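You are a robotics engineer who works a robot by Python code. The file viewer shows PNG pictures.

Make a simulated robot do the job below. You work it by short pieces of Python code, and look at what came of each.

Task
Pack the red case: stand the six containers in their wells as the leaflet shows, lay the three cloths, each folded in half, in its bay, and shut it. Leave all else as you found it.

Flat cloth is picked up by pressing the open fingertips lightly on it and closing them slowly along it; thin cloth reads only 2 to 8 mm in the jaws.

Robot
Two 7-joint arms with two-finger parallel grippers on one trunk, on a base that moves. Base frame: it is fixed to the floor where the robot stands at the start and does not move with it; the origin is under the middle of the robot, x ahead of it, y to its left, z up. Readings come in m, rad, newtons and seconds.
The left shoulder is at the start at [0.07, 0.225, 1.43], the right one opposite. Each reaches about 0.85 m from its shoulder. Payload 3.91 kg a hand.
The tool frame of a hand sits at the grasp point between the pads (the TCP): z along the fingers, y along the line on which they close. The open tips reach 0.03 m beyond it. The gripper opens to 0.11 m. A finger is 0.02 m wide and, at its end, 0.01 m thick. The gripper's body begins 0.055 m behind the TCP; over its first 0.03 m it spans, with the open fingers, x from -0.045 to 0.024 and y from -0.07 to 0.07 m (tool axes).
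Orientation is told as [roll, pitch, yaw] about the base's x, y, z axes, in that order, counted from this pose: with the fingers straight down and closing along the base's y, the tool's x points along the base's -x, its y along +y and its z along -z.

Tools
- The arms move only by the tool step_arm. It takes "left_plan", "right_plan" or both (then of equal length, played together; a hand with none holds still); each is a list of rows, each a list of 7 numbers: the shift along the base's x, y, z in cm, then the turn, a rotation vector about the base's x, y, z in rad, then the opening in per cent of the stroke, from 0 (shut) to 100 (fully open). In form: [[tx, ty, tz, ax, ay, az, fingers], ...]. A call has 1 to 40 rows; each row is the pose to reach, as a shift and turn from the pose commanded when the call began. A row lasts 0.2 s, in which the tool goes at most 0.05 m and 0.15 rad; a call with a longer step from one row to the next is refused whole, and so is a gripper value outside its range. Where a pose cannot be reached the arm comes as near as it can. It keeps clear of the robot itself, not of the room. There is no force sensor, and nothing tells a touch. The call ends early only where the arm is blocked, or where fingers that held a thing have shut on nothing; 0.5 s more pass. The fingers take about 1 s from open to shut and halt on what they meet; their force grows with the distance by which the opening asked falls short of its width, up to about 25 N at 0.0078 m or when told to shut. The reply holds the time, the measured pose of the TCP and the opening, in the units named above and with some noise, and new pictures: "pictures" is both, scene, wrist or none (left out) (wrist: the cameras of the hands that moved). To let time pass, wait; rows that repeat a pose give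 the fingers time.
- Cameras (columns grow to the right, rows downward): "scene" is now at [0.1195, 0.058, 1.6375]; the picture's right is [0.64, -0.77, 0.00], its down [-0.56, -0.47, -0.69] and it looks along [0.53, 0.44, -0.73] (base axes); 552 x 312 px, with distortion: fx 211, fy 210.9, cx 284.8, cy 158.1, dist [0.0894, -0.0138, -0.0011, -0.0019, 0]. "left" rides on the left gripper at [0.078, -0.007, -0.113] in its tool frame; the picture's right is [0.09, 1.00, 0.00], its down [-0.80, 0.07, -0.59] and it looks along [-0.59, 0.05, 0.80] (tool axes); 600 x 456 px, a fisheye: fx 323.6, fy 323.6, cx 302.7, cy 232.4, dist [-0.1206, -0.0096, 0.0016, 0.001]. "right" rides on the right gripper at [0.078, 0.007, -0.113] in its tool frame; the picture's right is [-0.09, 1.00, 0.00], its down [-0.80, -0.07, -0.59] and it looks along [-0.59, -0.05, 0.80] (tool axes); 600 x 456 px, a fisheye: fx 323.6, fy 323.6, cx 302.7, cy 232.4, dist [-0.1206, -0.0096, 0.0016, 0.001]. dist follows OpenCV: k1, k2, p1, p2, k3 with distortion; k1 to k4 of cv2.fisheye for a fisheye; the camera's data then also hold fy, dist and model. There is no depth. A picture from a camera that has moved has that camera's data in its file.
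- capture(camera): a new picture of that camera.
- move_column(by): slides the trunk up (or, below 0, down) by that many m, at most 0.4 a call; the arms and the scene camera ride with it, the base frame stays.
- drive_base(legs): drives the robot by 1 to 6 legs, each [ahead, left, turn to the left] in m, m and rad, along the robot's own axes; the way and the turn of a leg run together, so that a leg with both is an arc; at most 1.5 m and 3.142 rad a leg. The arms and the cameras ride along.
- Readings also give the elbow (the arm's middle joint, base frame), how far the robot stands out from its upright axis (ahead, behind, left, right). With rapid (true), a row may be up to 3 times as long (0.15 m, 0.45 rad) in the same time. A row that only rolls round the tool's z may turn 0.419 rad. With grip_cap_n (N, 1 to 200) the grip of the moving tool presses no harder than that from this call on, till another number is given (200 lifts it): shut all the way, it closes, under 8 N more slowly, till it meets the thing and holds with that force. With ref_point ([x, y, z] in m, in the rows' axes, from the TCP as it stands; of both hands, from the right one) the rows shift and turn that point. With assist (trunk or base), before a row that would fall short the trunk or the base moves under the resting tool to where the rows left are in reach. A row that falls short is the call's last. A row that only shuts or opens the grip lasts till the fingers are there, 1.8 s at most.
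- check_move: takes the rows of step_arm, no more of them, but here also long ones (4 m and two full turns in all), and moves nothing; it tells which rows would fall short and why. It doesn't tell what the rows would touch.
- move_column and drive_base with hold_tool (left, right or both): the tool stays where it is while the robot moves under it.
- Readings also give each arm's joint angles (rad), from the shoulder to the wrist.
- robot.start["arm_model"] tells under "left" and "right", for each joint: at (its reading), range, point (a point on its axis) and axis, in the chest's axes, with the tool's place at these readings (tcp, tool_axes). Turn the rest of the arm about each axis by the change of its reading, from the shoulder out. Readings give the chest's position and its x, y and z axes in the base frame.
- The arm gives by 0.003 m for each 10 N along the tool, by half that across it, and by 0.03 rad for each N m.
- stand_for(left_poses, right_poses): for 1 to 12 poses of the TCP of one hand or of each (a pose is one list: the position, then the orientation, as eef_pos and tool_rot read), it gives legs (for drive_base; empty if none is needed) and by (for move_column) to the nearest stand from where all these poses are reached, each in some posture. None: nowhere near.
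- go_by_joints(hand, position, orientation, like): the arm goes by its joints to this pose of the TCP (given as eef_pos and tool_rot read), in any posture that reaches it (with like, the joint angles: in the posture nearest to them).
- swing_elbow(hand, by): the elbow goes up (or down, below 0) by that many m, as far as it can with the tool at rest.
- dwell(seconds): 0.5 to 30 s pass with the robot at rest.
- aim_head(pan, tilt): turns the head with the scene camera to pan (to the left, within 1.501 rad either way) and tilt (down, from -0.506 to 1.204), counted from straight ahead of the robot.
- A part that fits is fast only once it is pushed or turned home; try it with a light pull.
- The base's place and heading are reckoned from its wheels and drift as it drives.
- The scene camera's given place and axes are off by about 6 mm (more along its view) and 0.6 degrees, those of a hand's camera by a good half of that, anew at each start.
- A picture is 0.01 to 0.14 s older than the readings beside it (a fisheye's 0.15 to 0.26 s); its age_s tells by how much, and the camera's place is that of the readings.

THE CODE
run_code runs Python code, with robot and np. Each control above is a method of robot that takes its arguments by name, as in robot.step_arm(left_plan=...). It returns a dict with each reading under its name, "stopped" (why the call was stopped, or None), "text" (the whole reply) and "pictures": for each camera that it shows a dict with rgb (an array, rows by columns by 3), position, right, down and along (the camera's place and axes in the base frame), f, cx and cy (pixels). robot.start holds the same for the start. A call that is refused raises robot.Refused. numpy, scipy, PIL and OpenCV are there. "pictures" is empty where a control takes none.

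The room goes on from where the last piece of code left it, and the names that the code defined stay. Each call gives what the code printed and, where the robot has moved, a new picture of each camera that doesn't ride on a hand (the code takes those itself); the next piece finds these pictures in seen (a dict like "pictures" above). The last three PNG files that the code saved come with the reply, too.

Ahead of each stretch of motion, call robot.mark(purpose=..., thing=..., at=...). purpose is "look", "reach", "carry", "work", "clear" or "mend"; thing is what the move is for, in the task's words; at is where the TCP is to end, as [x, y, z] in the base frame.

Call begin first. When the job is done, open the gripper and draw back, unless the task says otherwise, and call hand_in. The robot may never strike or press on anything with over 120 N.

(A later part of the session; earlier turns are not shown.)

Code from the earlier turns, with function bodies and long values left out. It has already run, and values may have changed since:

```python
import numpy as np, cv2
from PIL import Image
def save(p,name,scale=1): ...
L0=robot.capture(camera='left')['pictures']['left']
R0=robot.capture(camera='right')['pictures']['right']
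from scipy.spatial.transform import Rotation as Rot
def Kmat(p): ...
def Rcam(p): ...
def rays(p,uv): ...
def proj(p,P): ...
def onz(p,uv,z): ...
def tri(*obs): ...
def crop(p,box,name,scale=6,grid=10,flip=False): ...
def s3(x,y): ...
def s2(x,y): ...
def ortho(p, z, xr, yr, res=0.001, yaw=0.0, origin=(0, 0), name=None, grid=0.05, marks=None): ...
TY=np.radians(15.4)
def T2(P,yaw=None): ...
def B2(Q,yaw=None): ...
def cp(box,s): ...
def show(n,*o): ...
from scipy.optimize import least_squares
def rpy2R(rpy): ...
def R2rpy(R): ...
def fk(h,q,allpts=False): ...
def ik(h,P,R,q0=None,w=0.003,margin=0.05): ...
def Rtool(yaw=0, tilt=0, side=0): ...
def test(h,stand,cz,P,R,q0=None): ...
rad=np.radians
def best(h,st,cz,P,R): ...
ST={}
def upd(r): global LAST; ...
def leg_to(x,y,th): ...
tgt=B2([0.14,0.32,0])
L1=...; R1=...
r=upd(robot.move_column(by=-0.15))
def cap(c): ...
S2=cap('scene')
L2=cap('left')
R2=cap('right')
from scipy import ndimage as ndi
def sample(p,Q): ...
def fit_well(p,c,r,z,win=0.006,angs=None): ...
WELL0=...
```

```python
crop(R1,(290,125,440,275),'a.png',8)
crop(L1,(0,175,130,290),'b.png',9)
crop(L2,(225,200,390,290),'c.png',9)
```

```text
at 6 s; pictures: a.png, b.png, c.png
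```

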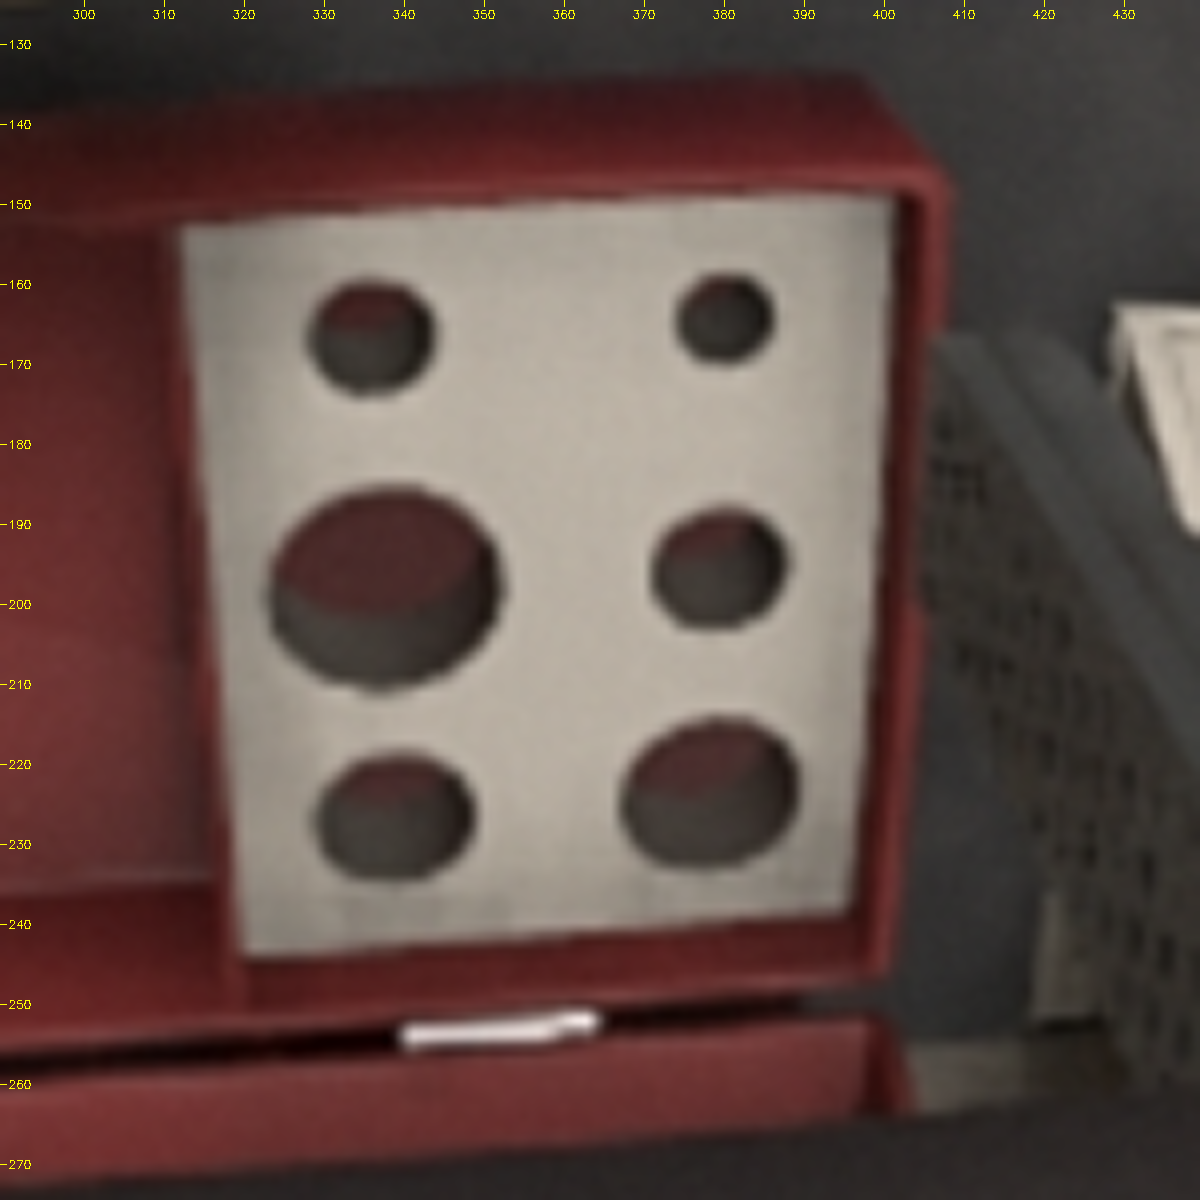

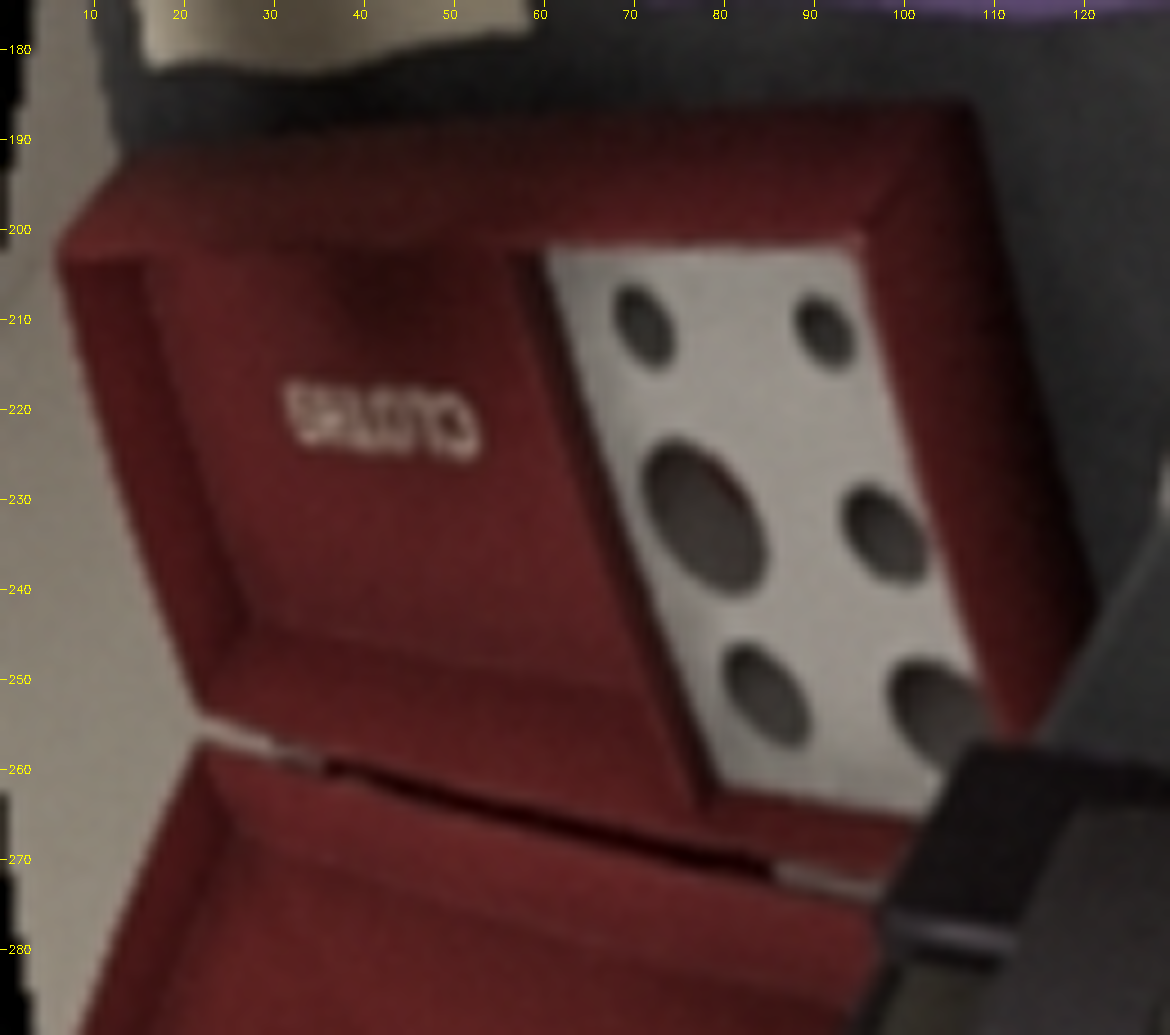

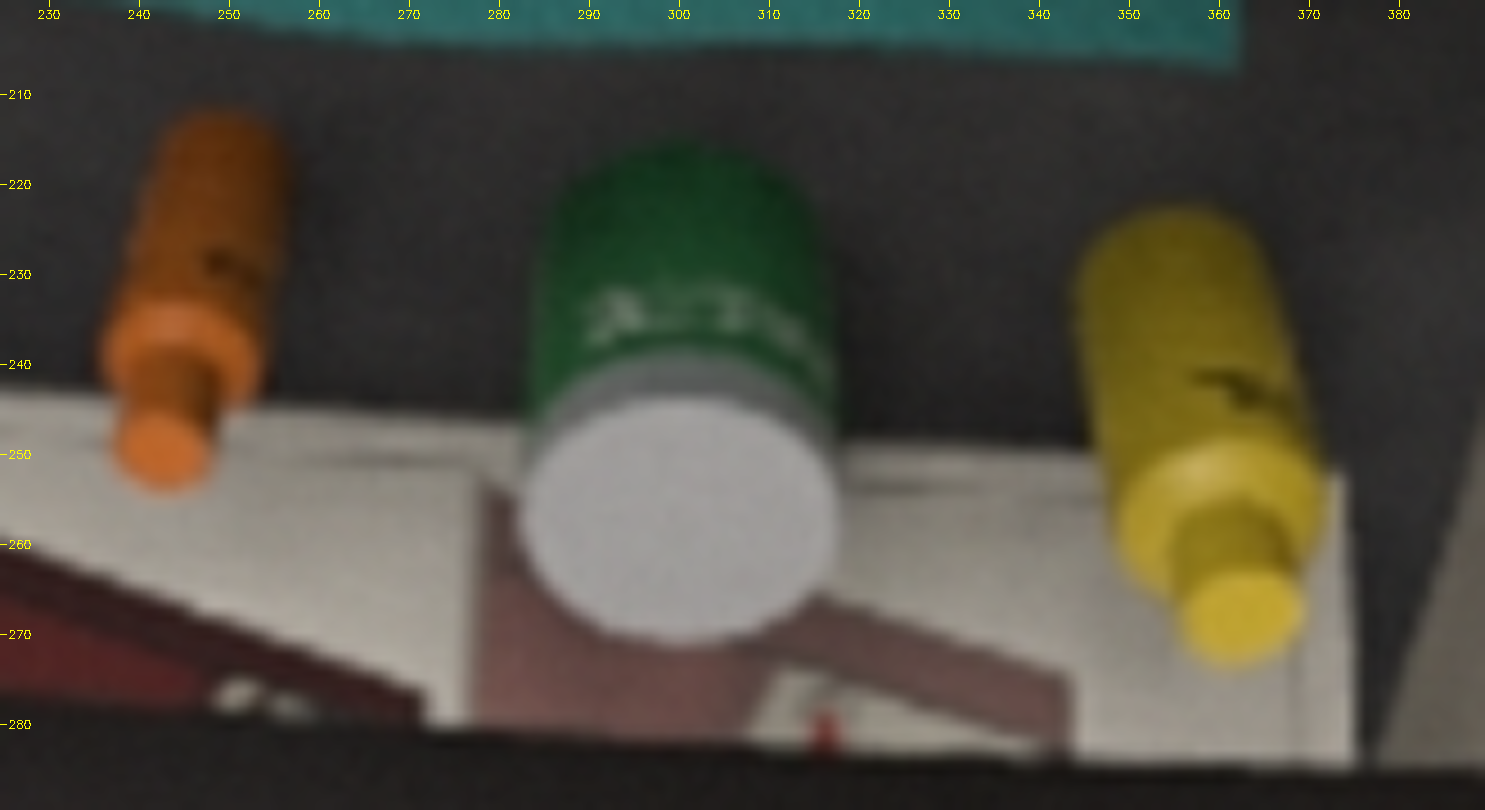

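```python
def onplane(p,uv,axis,val):
    d=T2(rays(p,uv)); o=T2(p['position']); return o+d*((val-o[axis])/d[:,axis])[:,None]
a=cp((290,125),8); b=cp((0,175),9)
Pc=T2(onz(R1,[a(852,915)],0.7755))[0]; print('plate far-left',Pc,'top',onplane(R1,[a(868,965)],0,Pc[0]))
Pd=T2(onz(R1,[a(245,960)],0.7755))[0]; print('plate far-right',Pd,'divider top',onplane(R1,[a(243,1008)],0,Pd[0]))
Pe=T2(onz(L1,[b(722,785)],0.7755))[0]; print('L1 plate far-right',Pe,'divider top',onplane(L1,[b(698,812)],1,Pe[1]))
show('front-left top',(R1,a(950,172)),(L1,b(868,228)))
show('front-left bot',(R1,a(862,75)),(L1,b(968,100)))
print('well bottom',onplane(R1,[a(375,615)],0,0.7568+0.0226))
def fine(p):
    if 'f32' not in p: p['f32']=cv2.GaussianBlur(p['rgb'].astype(np.float32),(0,0),0.7)
    return p['f32']
def sil(p,x,z0,parts):
    # x: u,v,r,hb,rc,H ; outline points (table frame) and outward normals
    u,v,r,hb,rc,H=x; o=T2(p['position']); d=o[:2]-[u,v]; D=np.linalg.norm(d); a0=np.arctan2(d[1],d[0])
    P=[];N=[]
    def add(rr,a,z,nz=0):
        e=np.array([np.cos(a),np.sin(a),0]); P.append(np.array([u,v,z0+z])+rr*e); N.append(e)
    if 's' in parts:
        da=np.arccos(min(r/D,0.99))
        for s in (-1,1):
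            for t in np.linspace(0.08,0.85,10): add(r,a0+s*da,hb*t)
    if 'b' in parts:
        for t in np.linspace(-1.1,1.1,9): add(r,a0+t,0)
    if 't' in parts:
        for t in np.linspace(0,2*np.pi,16,endpoint=False): add(rc,a0+t,H)
    return np.array(P),np.array(N)
def edges(p,P,N,w):
    uv=proj(p,B2(P)); n=proj(p,B2(P+0.001*N))-uv; n/=np.linalg.norm(n,axis=1)[:,None]
    return uv,n
def search(p,uv,n,w):
    s=np.arange(-w,w+.01,0.1); pts=uv[:,None]+s[None,:,None]*n[:,None]
    im=fine(p); g=np.stack([ndi.map_coordinates(im[...,c],[pts[...,1],pts[...,0]],order=1,mode='nearest') for c in range(3)],-1)
    g=np.linalg.norm(ndi.gaussian_filter1d(g,5,axis=1,order=1,mode='nearest'),axis=-1)*10
    k=g.argmax(1); ok=(k>2)&(k<len(s)-3)&(g.max(1)>3)
    return pts[np.arange(len(uv)),k],ok
def fit_cont(views,x0,z0=0.747,free=(0,1,2,4,5),ws=(4,3,2.5,2)):
    x=np.array(x0,float); free=list(free)
    for w in ws:
        obs=[]
        for p,parts in views:
            P,N=sil(p,x,z0,parts); uv,n=edges(p,P,N,w); e,ok=search(p,uv,n,w); obs.append((e,n,ok))
        def f(y):
            xx=x.copy(); xx[free]=y; out=[]
            for (p,parts),(e,n,ok) in zip(views,obs):
                P,_=sil(p,xx,z0,parts); out.append((((proj(p,B2(P))-e)*n).sum(1))[ok])
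            return np.concatenate(out)
        s=least_squares(f,x[free],loss='soft_l1',f_scale=0.4,x_scale=0.001); x[free]=s.x
    return x,np.median(np.abs(s.fun)),len(s.fun)
def draw_cont(p,x,z0=0.747,scale=6,half=45):
    u,v,r,hb,rc,H=x; c=proj(p,B2([u,v,z0+H/2]))[0]; x0,y0=int(c[0])-half,int(c[1])-half
    pad=np.pad(p['rgb'],((200,200),(200,200),(0,0)))
    im=cv2.resize(pad[y0+200:y0+200+2*half,x0+200:x0+200+2*half],None,fx=scale,fy=scale,interpolation=cv2.INTER_CUBIC)
    im=np.clip(255*(im/255.)**0.7,0,255).astype(np.uint8)
    a=np.linspace(0,2*np.pi,24)
    for rr,z in ((r,0),(r,hb),(rc,H)):
        uv=proj(p,B2(np.c_[u+rr*np.cos(a),v+rr*np.sin(a),np.full(24,z0+z)]))
        for q in (uv-[x0,y0]+.5)*scale: cv2.circle(im,(int(q[0]),int(q[1])),1,(255,0,255),-1)
    return im[::-1,::-1]
C0=dict(yellow=(0.681,0.901,0.0142,0.055,0.0075,0.073),green=(0.683,0.8265,0.0205,0.045,0.0205,0.057),orange=(0.671,0.755,0.0097,0.05,0.0055,0.065),white=(0.662,0.637,0.0173,0.06,0.009,0.08),blue=(0.419,0.635,0.012,0.057,0.007,0.074),black=(0.482,0.642,0.0075,0.05,0.0045,0.066))
CONT={};ims=[]
for n,x0 in C0.items():
    vs=[(L1,'sbt'),(L2,'sbt')]
    if n=='white': vs=[(R1,'sbt'),(R2,'sbt')]
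    x,e,k=fit_cont(vs,x0); CONT[n]=x; print(n,x,round(e,2),k); ims.append(draw_cont(vs[1][0],x,scale=5))
Image.fromarray(np.vstack([np.hstack(ims[:3]),np.hstack(ims[3:])])).save('a.png')
```

```text
plate far-left [0.8447 0.4599 0.7755] top [[0.8447 0.4594 0.7926]]
plate far-right [0.8432 0.3288 0.7755] divider top [[0.8432 0.3277 0.7911]]
L1 plate far-right [0.8497 0.3281 0.7755] divider top [[0.847  0.3281 0.7893]]
front-left top [0.67   0.4658 0.7918] [0.0015, 0.0015]
front-left bot [0.6691 0.4631 0.7421] [0.0018, 0.0018]
well bottom [[0.7794 0.361  0.7466]]
yellow [0.6836 0.9027 0.0155 0.055  0.0082 0.0745] 0.29 90
green [0.6835 0.8263 0.0214 0.045  0.0218 0.0613] 0.36 90
orange [0.6723 0.7557 0.0104 0.05   0.0065 0.0663] 0.39 90
white [0.6631 0.6372 0.0189 0.06   0.0107 0.0781] 0.22 90
blue [0.4214 0.6368 0.0119 0.057  0.0072 0.0727] 0.34 90
black [0.4822 0.6421 0.0085 0.05   0.0055 0.0626] 0.21 90
at 6 s; pictures: a.png
```

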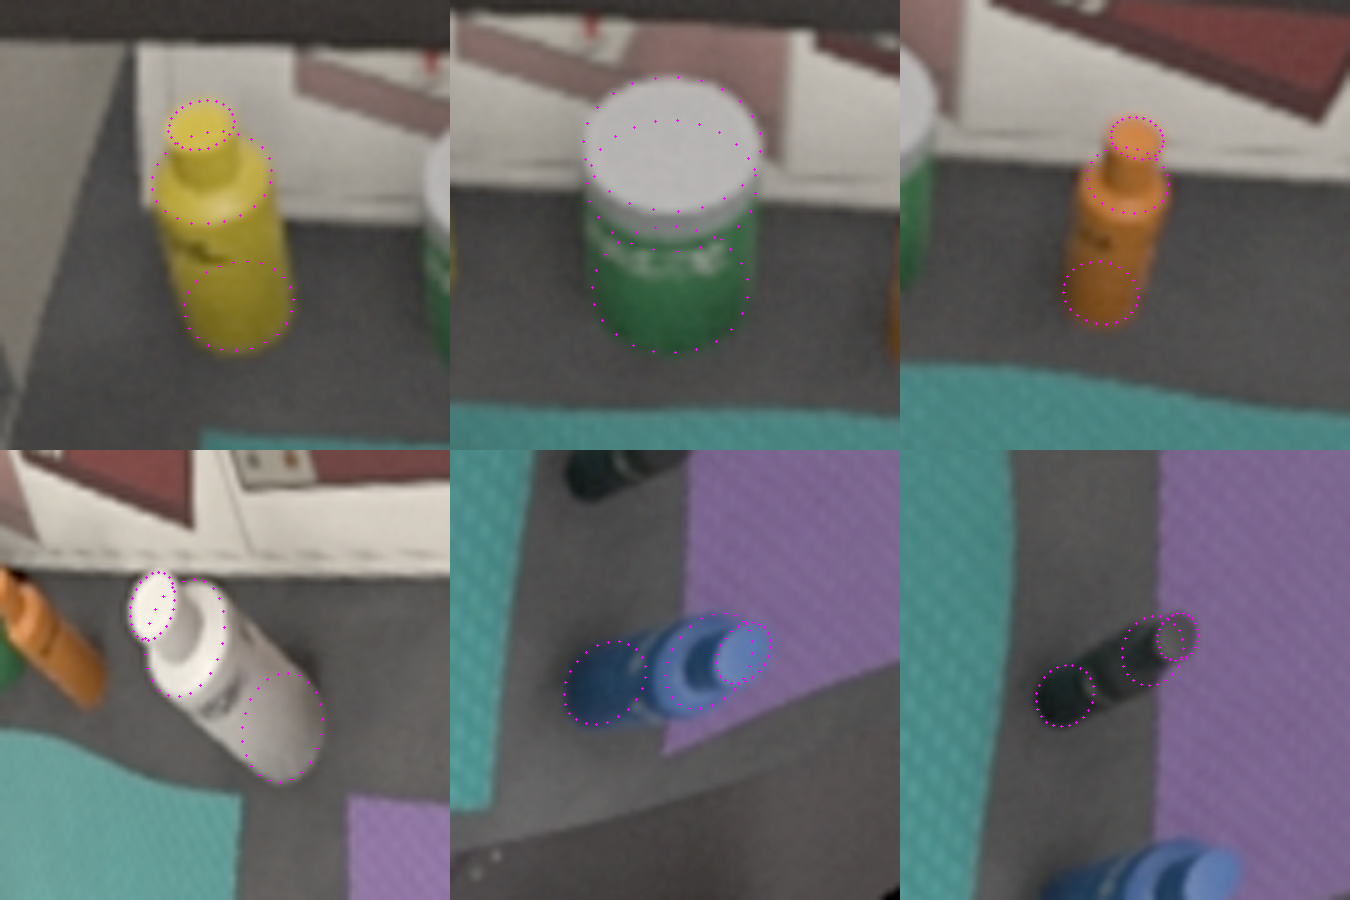

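```python
from scipy.spatial.transform import Slerp
CMD={}; GR={'left':100.,'right':100.}
def RT(): return Rot.from_euler('z',TY).as_matrix()
def meas(h): return T2(ST[h+'_eef_pos']), RT().T@rpy2R(ST[h+'_tool_rot'])
def sync(hs=('left','right')):
    for h in hs: CMD[h]=meas(h)
def dense(h,wps,rnd=0.03):
    # wps: (pos, R or None, grip or None); corners rounded; returns fine samples
    P=[CMD[h][0]];R=[CMD[h][1]];G=[GR[h]]
    for w in wps:
        P.append(np.array(w[0],float)); R.append(w[1] if len(w)>1 and w[1] is not None else R[-1]); G.append(w[2] if len(w)>2 and w[2] is not None else G[-1])
    P=np.array(P); n=len(P)-1; t=np.linspace(0,n,n*100+1)
    X=np.stack([np.interp(t,np.arange(n+1),P[:,k]) for k in range(3)],1)
    for i in range(1,n):
        l0=np.linalg.norm(P[i]-P[i-1]); l1=np.linalg.norm(P[i+1]-P[i])
        if min(l0,l1)<1e-4 or rnd<=0: continue
        d=min(rnd,0.5*l0,0.5*l1); a=d/l0; b=d/l1
        A=P[i]+(P[i-1]-P[i])*a; B=P[i]+(P[i+1]-P[i])*b
        m=(t>i-a)&(t<i+b); s=np.where(t[m]<i,0.5*(t[m]-(i-a))/a,0.5+0.5*(t[m]-i)/b)[:,None]
        X[m]=(1-s)**2*A+2*s*(1-s)*P[i]+s**2*B
    Rs=Slerp(np.arange(n+1),Rot.from_matrix(np.array(R)))(t)
    return X,Rs,np.interp(t,np.arange(n+1),G)
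def path(h,wps,v=0.04,w=0.125,n=None,rnd=0.03,ease=True):
    X,Rs,G=dense(h,wps,rnd)
    c=np.maximum(np.linalg.norm(np.diff(X,axis=0),axis=1)/v,(Rs[1:]*Rs[:-1].inv()).magnitude()/w)+1e-7
    c=np.r_[0,np.cumsum(c)]
    if n is None: n=max(1,int(np.ceil(c[-1]+(1.4 if ease else 0))))
    sp=np.ones(n)
    if ease and n>=4: sp[0]=0.6; sp[-1]=0.35; sp[-2]=0.75
    s=np.cumsum(sp)/sp.sum()*c[-1]; idx=np.interp(s,c,np.arange(len(c)))
    out=[]
    for i in idx:
        k=int(round(i)); out.append((np.array([np.interp(i,np.arange(len(c)),X[:,j]) for j in range(3)]),Rs[k].as_matrix(),float(G[k])))
    return out
def rows(h,poses):
    P0,R0_=CMD[h]
    return [[float(x) for x in (*(100*B2(P-P0)),*B2(Rot.from_matrix(R@R0_.T).as_rotvec()),np.clip(g,0,100))] for P,R,g in poses]
def pad(pl,n): return pl+[pl[-1]]*(n-len(pl))
def mk(left,right):
    n=max(len(left or []),len(right or [])); kw={}
    if left: kw['left_plan']=rows('left',pad(left,n))
    if right: kw['right_plan']=rows('right',pad(right,n))
    return kw
def check(left=None,right=None):
    r=robot.check_move(**mk(left,right)); print(r['text']); return r
def go(left=None,right=None,quiet=False,**k):
    r=upd(robot.step_arm(**mk(left,right),**k))
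    extra=[l for l in r['text'].split('\n') if not any(l.startswith(x) for x in ('time','left_','right_','trunk travel','robot x','stands','chest','head pan'))]
    bad=bool(r['stopped']) or any('reach' in l or 'short' in l for l in extra)
    if extra: print('\n'.join(extra))
    for h,pl in (('left',left),('right',right)):
        if pl:
            CMD[h]=(pl[-1][0].copy(),pl[-1][1].copy()); GR[h]=pl[-1][2]
            m=meas(h)
            if not quiet: print(h,'at',m[0],'err mm',(1000*(m[0]-CMD[h][0])).round(1),'rot',Rot.from_matrix(m[1]@CMD[h][1].T).as_rotvec().round(3),'gap',ST[h+'_finger_gap'],'q',np.round(ST[h+'_joint angles'],2))
            if bad: sync([h])
    r['bad']=bad
    return r
def mark(p,t,P): robot.mark(purpose=p,thing=t,at=[float(x) for x in B2(P)])
def pct(gap): return 100*gap/0.11
sync(); print(CMD)
RG=Rtool(0,rad(12)); ZG=RG[:,2]
ZT=0.746
def tcp_for(u,v,zlow): # TCP so that the lowest finger corner is at zlow and the pads straddle the axis
    G=np.array([u,v,zlow+0.01*np.cos(rad(12))+0.01*np.sin(rad(12))]); return G-0.02*ZG
Py=tcp_for(0.683,0.902,ZT+0.038)
pl=path('left',[(Py+[-0.03,0,0.085],RG,pct(0.055))])
pr=path('right',[((0.515,0.09,0.95),Rtool(rad(90)),pct(0.045))])
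pl=path('left',[(Py+[-0.03,0,0.085],RG,pct(0.055))],n=len(pr))
print(len(pl),len(pr)); check(pl,pr)
```

```text
{'left': (array([0.5025, 0.8155, 0.9947]), array([[-0.9999,  0.0108, -0.002 ],
       [ 0.0108,  0.9999, -0.004 ],
       [ 0.002 , -0.004 , -1.    ]])), 'right': (array([0.5844, 0.3253, 1.0075]), array([[-0.9999,  0.0108, -0.002 ],
       [ 0.0108,  0.9999, -0.002 ],
       [ 0.002 , -0.002 , -1.    ]]))}
15 15
right hand would fall short: row 1, 2, 3, 4, 5, 6, 7, 8, 9, 10, 11, 12, 13, 14, 15 (row 1: the arm would meet the robot's body; short by 0.01 m and 0.052 rad; another posture of the arm reaches the last pose; with assist the robot looks for a place from which the rows are in reach)
at 6 s; pictures: scene
```

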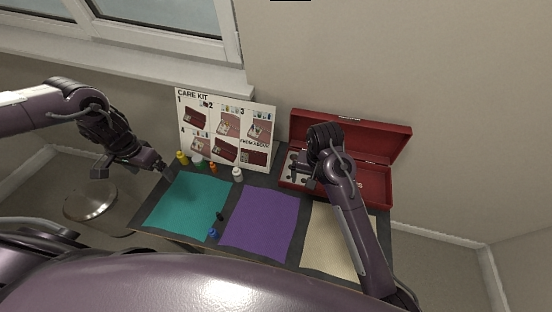

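```python
for wps in ([((0.60,0.22,1.0075),Rtool(rad(30)),70),((0.515,0.09,0.95),Rtool(rad(90)),41)],
            [((0.63,0.28,1.02),Rtool(rad(15)),70),((0.60,0.12,1.0),Rtool(rad(60)),70),((0.515,0.09,0.95),Rtool(rad(90)),41)],
            [((0.584,0.09,1.0075),Rtool(rad(90)),41)],
            [((0.584,0.09,1.0075),Rtool(rad(0)),41)],
            [((0.62,0.325,1.0075),None,41)]):
    pr=path('right',wps); print(len(pr)); check(None,pr)
```

```text
15
right hand would fall short: row 1, 2, 3, 4, 5, 6, 7, 8, 9, 10, 11, 12, 13, 14, 15 (row 1: the arm would meet the robot's body; short by 0.013 m and 0.07 rad; another posture of the arm reaches the last pose; with assist the robot looks for a place from which the rows are in reach)
15
right hand would fall short: row 1, 2, 3, 4, 5, 6, 7, 8, 9, 10, 11, 12, 13, 14, 15 (row 1: the arm would meet the robot's body; short by 0.017 m and 0.07 rad; another posture of the arm reaches the last pose; with assist the robot looks for a place from which the rows are in reach)
15
right hand would fall short: row 1, 2, 3, 4, 5, 6, 7, 8, 9, 10, 11, 12, 13, 14, 15 (row 1: the arm would meet the robot's body; short by 0.009 m and 0.052 rad; another posture of the arm reaches the last pose; with assist the robot looks for a place from which the rows are in reach)
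8
right hand would fall short: row 1, 2, 3, 4, 5, 6, 7, 8 (row 1: the arm would meet the robot's body; short by 0.009 m and 0.0 rad; another posture of the arm reaches the last pose; with assist the robot looks for a place from which the rows are in reach)
3
right hand would fall short: row 1, 2, 3 (row 1: the arm would meet the robot's body; short by 0.012 m and 0.0 rad; another posture of the arm reaches the last pose; with assist the robot looks for a place from which the rows are in reach)
at 6 s; pictures: scene
```

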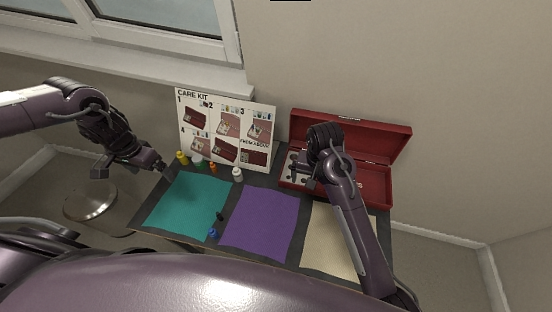

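```python
def chest():
    C=T2(ST['chest position']); A=RT().T@np.array(ST['chest axes']).T; return C,A
def ikT(h,P,R,q0=None,**k):
    C,A=chest(); return ik(h,A.T@(np.array(P)-C),A.T@R,ST[h+'_joint angles'] if q0 is None else q0,**k)
def fkT(h,q):
    C,A=chest(); P,R,pts=fk(h,q,True); return C+A@P,A@R,C+pts@A.T
Ppark=np.array((0.515,0.09,1.0)); Rpark=Rtool(rad(90))
qr,e=ikT('right',Ppark,Rpark,[0.3,0.8,-0.8,1.75,-1.15,-0.9,0.3]); print(qr,e)
q0=np.array(ST['right_joint angles'])
for s in np.linspace(0,1,6):
    P,R,pts=fkT('right',q0+(qr-q0)*s); print(P,R[:,2],'elbow',pts[3])
```

```text
[ 1.3285  1.0219 -1.6051  2.069  -1.4161 -0.2255  1.0212] 0.00028079622738128886
[0.5812 0.3227 1.0092] [ 0.0017  0.0011 -1.    ] elbow [0.2951 0.1452 1.0693]
[0.6619 0.3376 1.0675] [ 0.5469 -0.0047 -0.8372] elbow [0.3532 0.0783 1.0894]
[0.676  0.3596 1.0916] [ 0.7303  0.1933 -0.6553] elbow [0.397  0.0115 1.1331]
[0.6481 0.331  1.0582] [ 0.6228  0.3254 -0.7116] elbow [ 0.4173 -0.0518  1.1922]
[0.5972 0.2281 1.0103] [ 0.3654  0.2248 -0.9033] elbow [ 0.4094 -0.1081  1.2553]
[0.515  0.09   0.9999] [ 0.0006  0.0011 -1.    ] elbow [ 0.3738 -0.1542  1.3099]
at 6 s; pictures: none, as the robot has not moved
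```

```python
Ppark=np.array((0.515,0.09,0.97))
for q00 in ([0,0.3,-0.3,1.9,-0.5,-1.8,-0.8],[-0.2,0.5,-0.3,2.0,-0.8,-1.7,-0.6],[0.0,0.9,-0.6,1.9,-1.4,-1.0,0.3],[0.3,1.3,-0.9,1.9,-1.1,-0.3,0.3],[0.2,1.6,-0.9,1.9,-1.0,0,0.3]):
    qr,e=ikT('right',Ppark,Rpark,q00); P,R,pts=fkT('right',qr); print(qr.round(2),round(e,4),pts[3])
```

```text
[-0.17 -0.17  0.16  2.11 -0.4  -1.94 -1.39] 0.0001 [0.1783 0.1418 1.0571]
[-0.15 -0.24  0.22  2.1  -0.55 -1.95 -1.32] 0.0001 [0.1851 0.1598 1.06  ]
[ 1.13  1.   -1.47  2.01 -1.42 -0.32  0.95] 0.0003 [ 0.3673 -0.1511  1.2785]
[ 1.13  1.   -1.47  2.01 -1.42 -0.32  0.95] 0.0002 [ 0.3674 -0.1511  1.2787]
[ 1.13  1.   -1.47  2.01 -1.42 -0.32  0.95] 0.0003 [ 0.3674 -0.1511  1.2787]
at 6 s; pictures: none, as the robot has not moved
```

```python
Ppark=np.array((0.515,0.09,0.93))
qr,e=ikT('right',Ppark,Rpark,[0.3,1.3,-0.9,1.9,-1.1,-0.3,0.3]); print(qr,e)
for s in np.linspace(0,1,6):
    P,R,pts=fkT('right',q0+(qr-q0)*s); print(P,R[:,2])
mark('clear','wells of the case',Ppark)
try:
    r=upd(robot.go_by_joints(hand='right',position=B2(Ppark).tolist(),orientation=R2rpy(RT()@Rpark).tolist(),like=qr.tolist())); print(r['text'])
    mark('reach','yellow container',Py)
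    r=upd(robot.move_column(by=-0.07)); print(r['text'])
    sync(); print(CMD)
except robot.Refused as ex: print('refused',ex)
```

```text
[ 0.8669  0.959  -1.2654  1.9078 -1.4161 -0.4577  0.8402] 0.00018958177893954844
[0.5812 0.3227 1.0092] [ 0.0017  0.0011 -1.    ]
[0.6461 0.3128 1.0239] [ 0.4258 -0.0583 -0.903 ]
[0.6675 0.3125 1.0231] [ 0.6187  0.0537 -0.7839]
[0.6476 0.2856 0.9904] [ 0.5708  0.1727 -0.8028]
[0.5954 0.2077 0.9465] [ 0.3451  0.1532 -0.926 ]
[0.515  0.09   0.9299] [ 0.0004  0.0008 -1.    ]
time: 9.4
left_eef_pos: [0.2679, 0.9198, 0.9942]
left_tool_rot: [-0.004, 0.004, 0.258]
left_finger_gap: 0.1102
left_joint angles: [-0.068, 1.653, -0.312, 1.756, -1.182, 0.014, 1.749]
left_elbow: [0.004, 0.875, 1.369]
right_eef_pos: [0.4732, 0.2238, 0.9304]
right_tool_rot: [0.003, 0.0, 1.84]
right_finger_gap: 0.1102
right_joint angles: [0.874, 0.969, -1.274, 1.922, -1.417, -0.452, 0.848]
right_elbow: [0.378, -0.046, 1.237]
trunk travel left (down, up): [-0.847, 0.093]
robot x, y, heading: [0.0514, 0.3416, 0.262]
stands out: [0.47, 0.26, 0.58, 0.53]
chest position: [0.0545, 0.3472, 1.3513]
chest axes: [[0.9668, 0.2557, -0.0031], [-0.2557, 0.9668, -0.001], [0.0027, 0.0017, 1.0]]
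head pan, tilt: [0.251, 0.949]
time: 10.8
left_eef_pos: [0.2677, 0.9196, 0.9248]
left_tool_rot: [-0.002, 0.004, 0.258]
left_finger_gap: 0.1102
left_joint angles: [-0.073, 1.662, -0.307, 1.759, -1.18, 0.021, 1.752]
left_elbow: [0.004, 0.875, 1.3]
right_eef_pos: [0.4728, 0.2229, 0.8606]
right_tool_rot: [0.002, 0.0, 1.84]
right_finger_gap: 0.1102
right_joint angles: [0.874, 0.972, -1.269, 1.929, -1.421, -0.452, 0.852]
right_elbow: [0.377, -0.047, 1.166]
trunk travel left (down, up): [-0.777, 0.163]
robot x, y, heading: [0.0514, 0.3416, 0.262]
stands out: [0.46, 0.26, 0.58, 0.54]
chest position: [0.0542, 0.3468, 1.2797]
chest axes: [[0.9668, 0.2557, -0.003], [-0.2557, 0.9668, -0.0008], [0.0027, 0.0015, 1.0]]
head pan, tilt: [0.251, 0.949]
{'left': (array([0.5023, 0.8155, 0.9248]), array([[-0.9999,  0.0108, -0.004 ],
       [ 0.0108,  0.9999, -0.002 ],
       [ 0.004 , -0.002 , -1.    ]])), 'right': (array([0.515 , 0.0893, 0.8606]), array([[ 0.0004, -1.    , -0.002 ],
       [-1.    , -0.0004, -0.    ],
       [ 0.    ,  0.002 , -1.    ]]))}
at 11 s; pictures: scene
```

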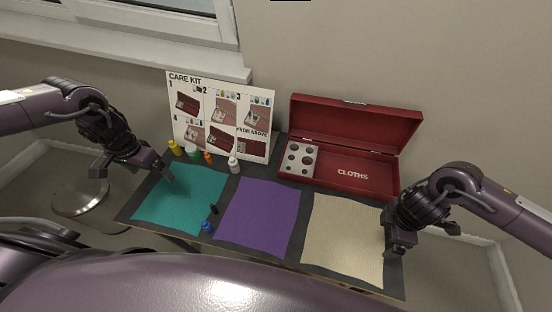

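```python
S3=cap('scene'); L3=cap('left'); R3=cap('right')
Ppre=Py-0.065*ZG
pl=path('left',[(Ppre,RG,pct(0.052))])
check(pl)
mark('reach','yellow container',Py)
go(pl)
L4=cap('left')
save(L4['rgb'][::-1,::-1],'a.png',2); save(R3['rgb'],'b.png',2)
for vs in ([L3],[L4],[L1,L2,L3,L4]):
    x,e,k=fit_cont([(p,'sbt') for p in vs],CONT['yellow']); print(x,e,k)
Image.fromarray(draw_cont(L4,x,half=70)).save('c.png')
```

```text
every row is in reach
left joints allow a turn about the tool's z of: [4.363, -6.283]
left at [0.6631 0.9014 0.8795] err mm [-2.3 -0.6  0.5] rot [-0.005  0.003 -0.001] gap 0.0515 q [ 0.76  1.02 -0.59  0.77 -1.25 -0.34  1.03]
code13:21: RuntimeWarning: invalid value encountered in arccos
  da=np.arccos(min(r/D,0.99))
[0.6824 0.9028 0.0154 0.055  0.0082 0.0745] 0.1135563743599371 23
[0.6864 0.9046 0.0159 0.055  0.0087 0.0738] 0.1994798233056008 45
[0.6864 0.9043 0.0159 0.055  0.0084 0.0725] 0.498492183312955 156
at 13 s; pictures: scene, a.png, b.png, c.png
```

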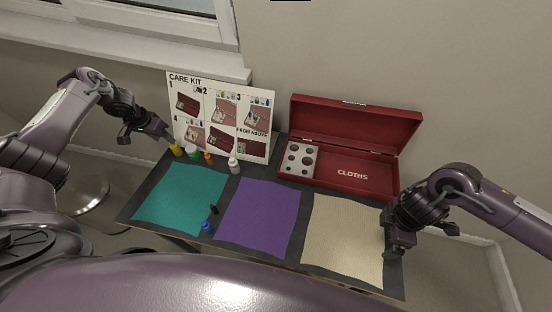

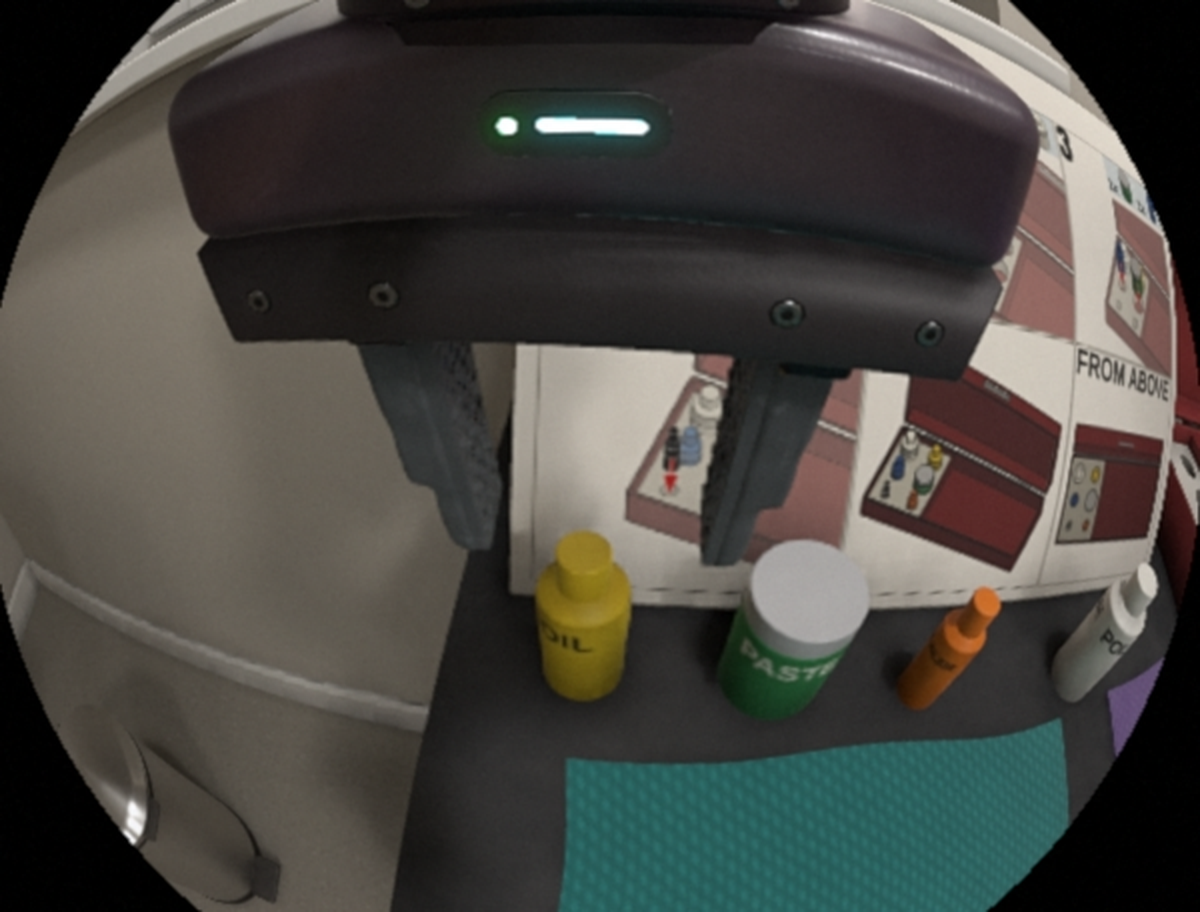

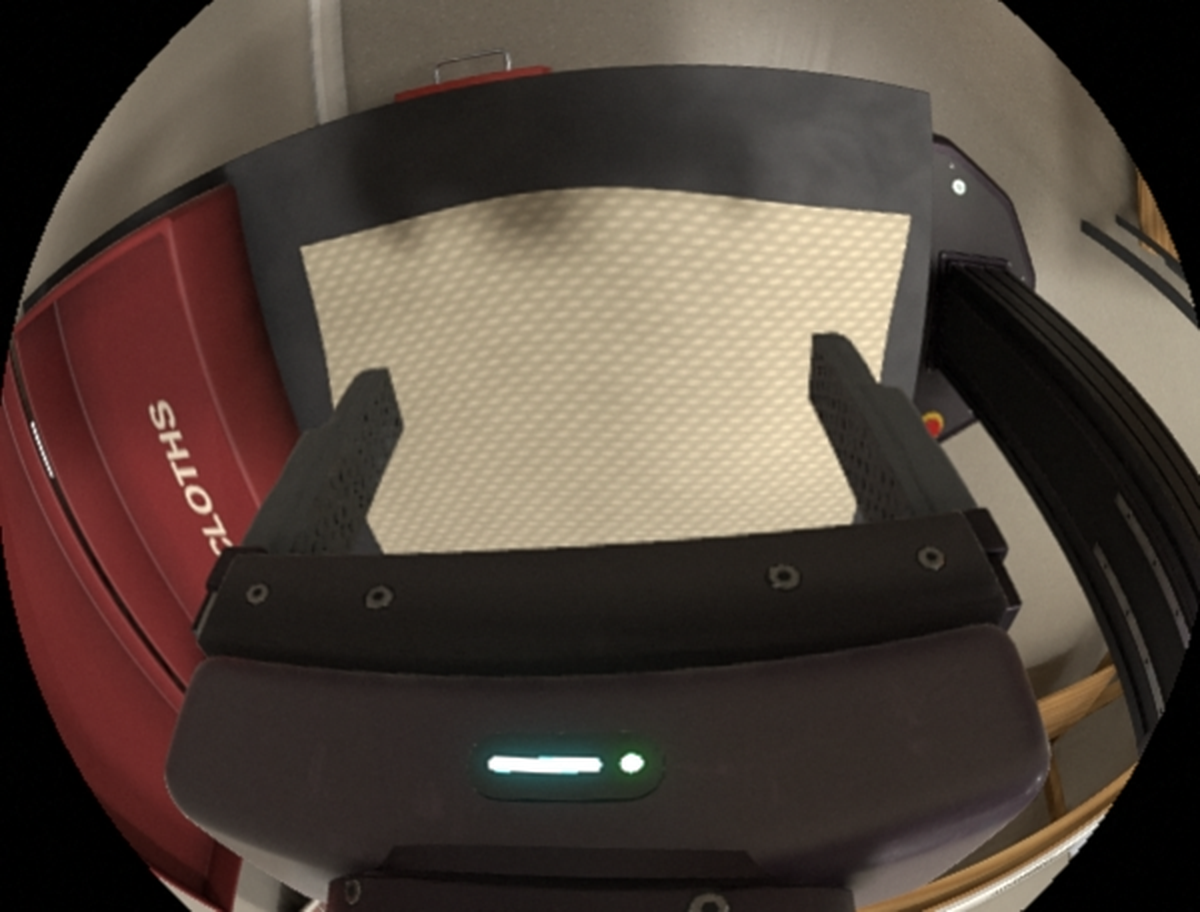

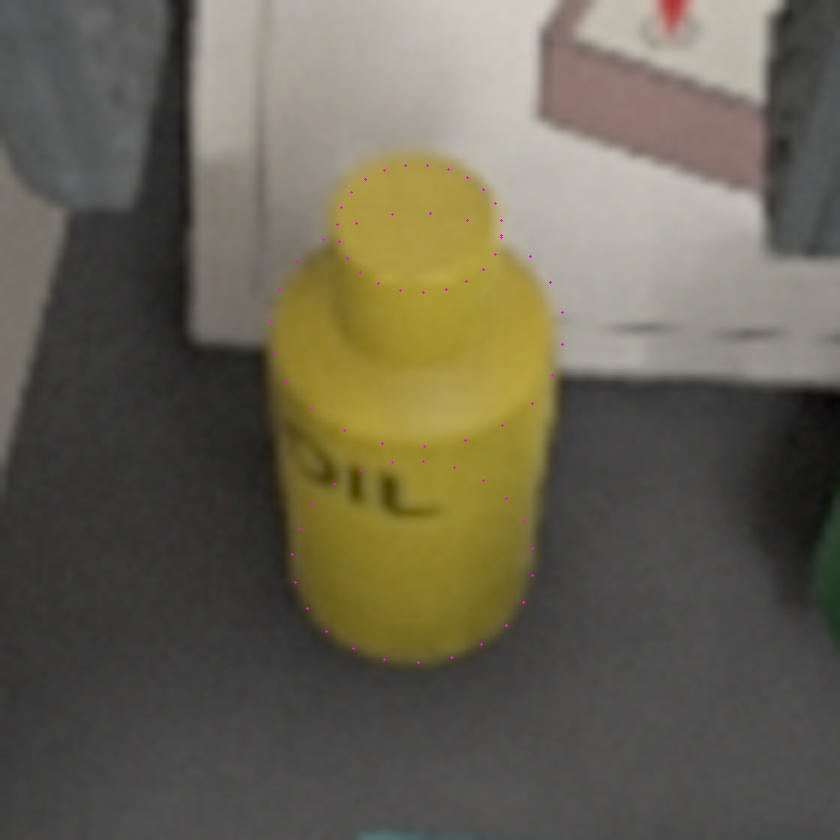

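```python
_cap=cap
def cap(c):
    r=robot.capture(camera=c); upd(r); p=r['pictures'][c]; p['cam']=c
    if c!='scene': p['tcp']=np.array(r[c+'_eef_pos']); p['Rt']=rpy2R(r[c+'_tool_rot']); p['gap']=r[c+'_finger_gap']
    return p
L4b=cap('left'); print(L4b['position'],L4['position'])
def overlay(p,P,box,name,scale=6,col=(255,0,255),gamma=0.6):
    x0,y0,x1,y1=box
    im=cv2.resize(p['rgb'][y0:y1,x0:x1],None,fx=scale,fy=scale,interpolation=cv2.INTER_CUBIC)
    im=np.clip(255*(im/255.)**gamma,0,255).astype(np.uint8)
    for q in (proj(p,P)-[x0,y0]+.5)*scale: cv2.circle(im,(int(round(q[0])),int(round(q[1]))),2,col,-1)
    if name: Image.fromarray(im).save(name)
    return im
def fingerpts(p):
    g=p['gap']/2
    Q=[(x,s*(g+t),z) for s in(-1,1) for x in(-0.01,0.01) for t in (0,0.01) for z in (0.03,0.02,0.01,0)]
    return p['tcp']+np.array(Q)@p['Rt'].T
overlay(L4b,fingerpts(L4b),(195,160,415,290),'a.png',7)
print(L4b['Rt'].T@(L4b['position']-L4b['tcp']), L4b['Rt'].T@Rcam(L4b))
save(L3['rgb'][::-1,::-1],'b.png',2)
```

```text
Traceback (most recent call last):
  File "code20", line 7, in <module>
    L4b=cap('left'); print(L4b['position'],L4['position'])
  File "code20", line 5, in cap
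    if c!='scene': p['tcp']=np.array(r[c+'_eef_pos']); p['Rt']=rpy2R(r[c+'_tool_rot']); p['gap']=r[c+'_finger_gap']
                                     ~^^^^^^^^^^^^^^
KeyError: 'left_eef_pos'
at 13 s; pictures: none, as the robot has not moved
```

```python
def cap(c):
    r=robot.capture(camera=c); p=r['pictures'][c]; p['cam']=c
    if c!='scene': p['tcp']=np.array(ST[c+'_eef_pos']); p['Rt']=rpy2R(ST[c+'_tool_rot']); p['gap']=ST[c+'_finger_gap']
    return p
print(robot.capture(camera='left').keys())
L4b=cap('left'); print(L4b['position'],L4['position'])
def overlay(p,P,box,name,scale=6,col=(255,0,255),gamma=0.6):
    x0,y0,x1,y1=box
    im=cv2.resize(p['rgb'][y0:y1,x0:x1],None,fx=scale,fy=scale,interpolation=cv2.INTER_CUBIC)
    im=np.clip(255*(im/255.)**gamma,0,255).astype(np.uint8)
    for q in (proj(p,P)-[x0,y0]+.5)*scale: cv2.circle(im,(int(round(q[0])),int(round(q[1]))),2,col,-1)
    if name: Image.fromarray(im).save(name)
    return im
def fingerpts(p):
    g=p['gap']/2
    Q=[(x,s*(g+t),z) for s in(-1,1) for x in(-0.01,0.01) for t in (0,0.01) for z in (0.03,0.02,0.01,0)]
    return p['tcp']+np.array(Q)@p['Rt'].T
overlay(L4b,fingerpts(L4b),(195,160,415,290),'a.png',7)
print(L4b['Rt'].T@(L4b['position']-L4b['tcp']), L4b['Rt'].T@Rcam(L4b))
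save(L3['rgb'][::-1,::-1],'b.png',2)
```

```text
dict_keys(['stopped', 'text', 'taken', 'pictures'])
[0.3059 1.0124 0.974 ] [0.3059 1.0124 0.974 ]
[ 0.0779 -0.0071 -0.1128] [[ 0.0875 -0.8008 -0.5925]
 [ 0.9962  0.0698  0.0528]
 [-0.0009 -0.5949  0.8038]]
at 13 s; pictures: a.png, b.png
```

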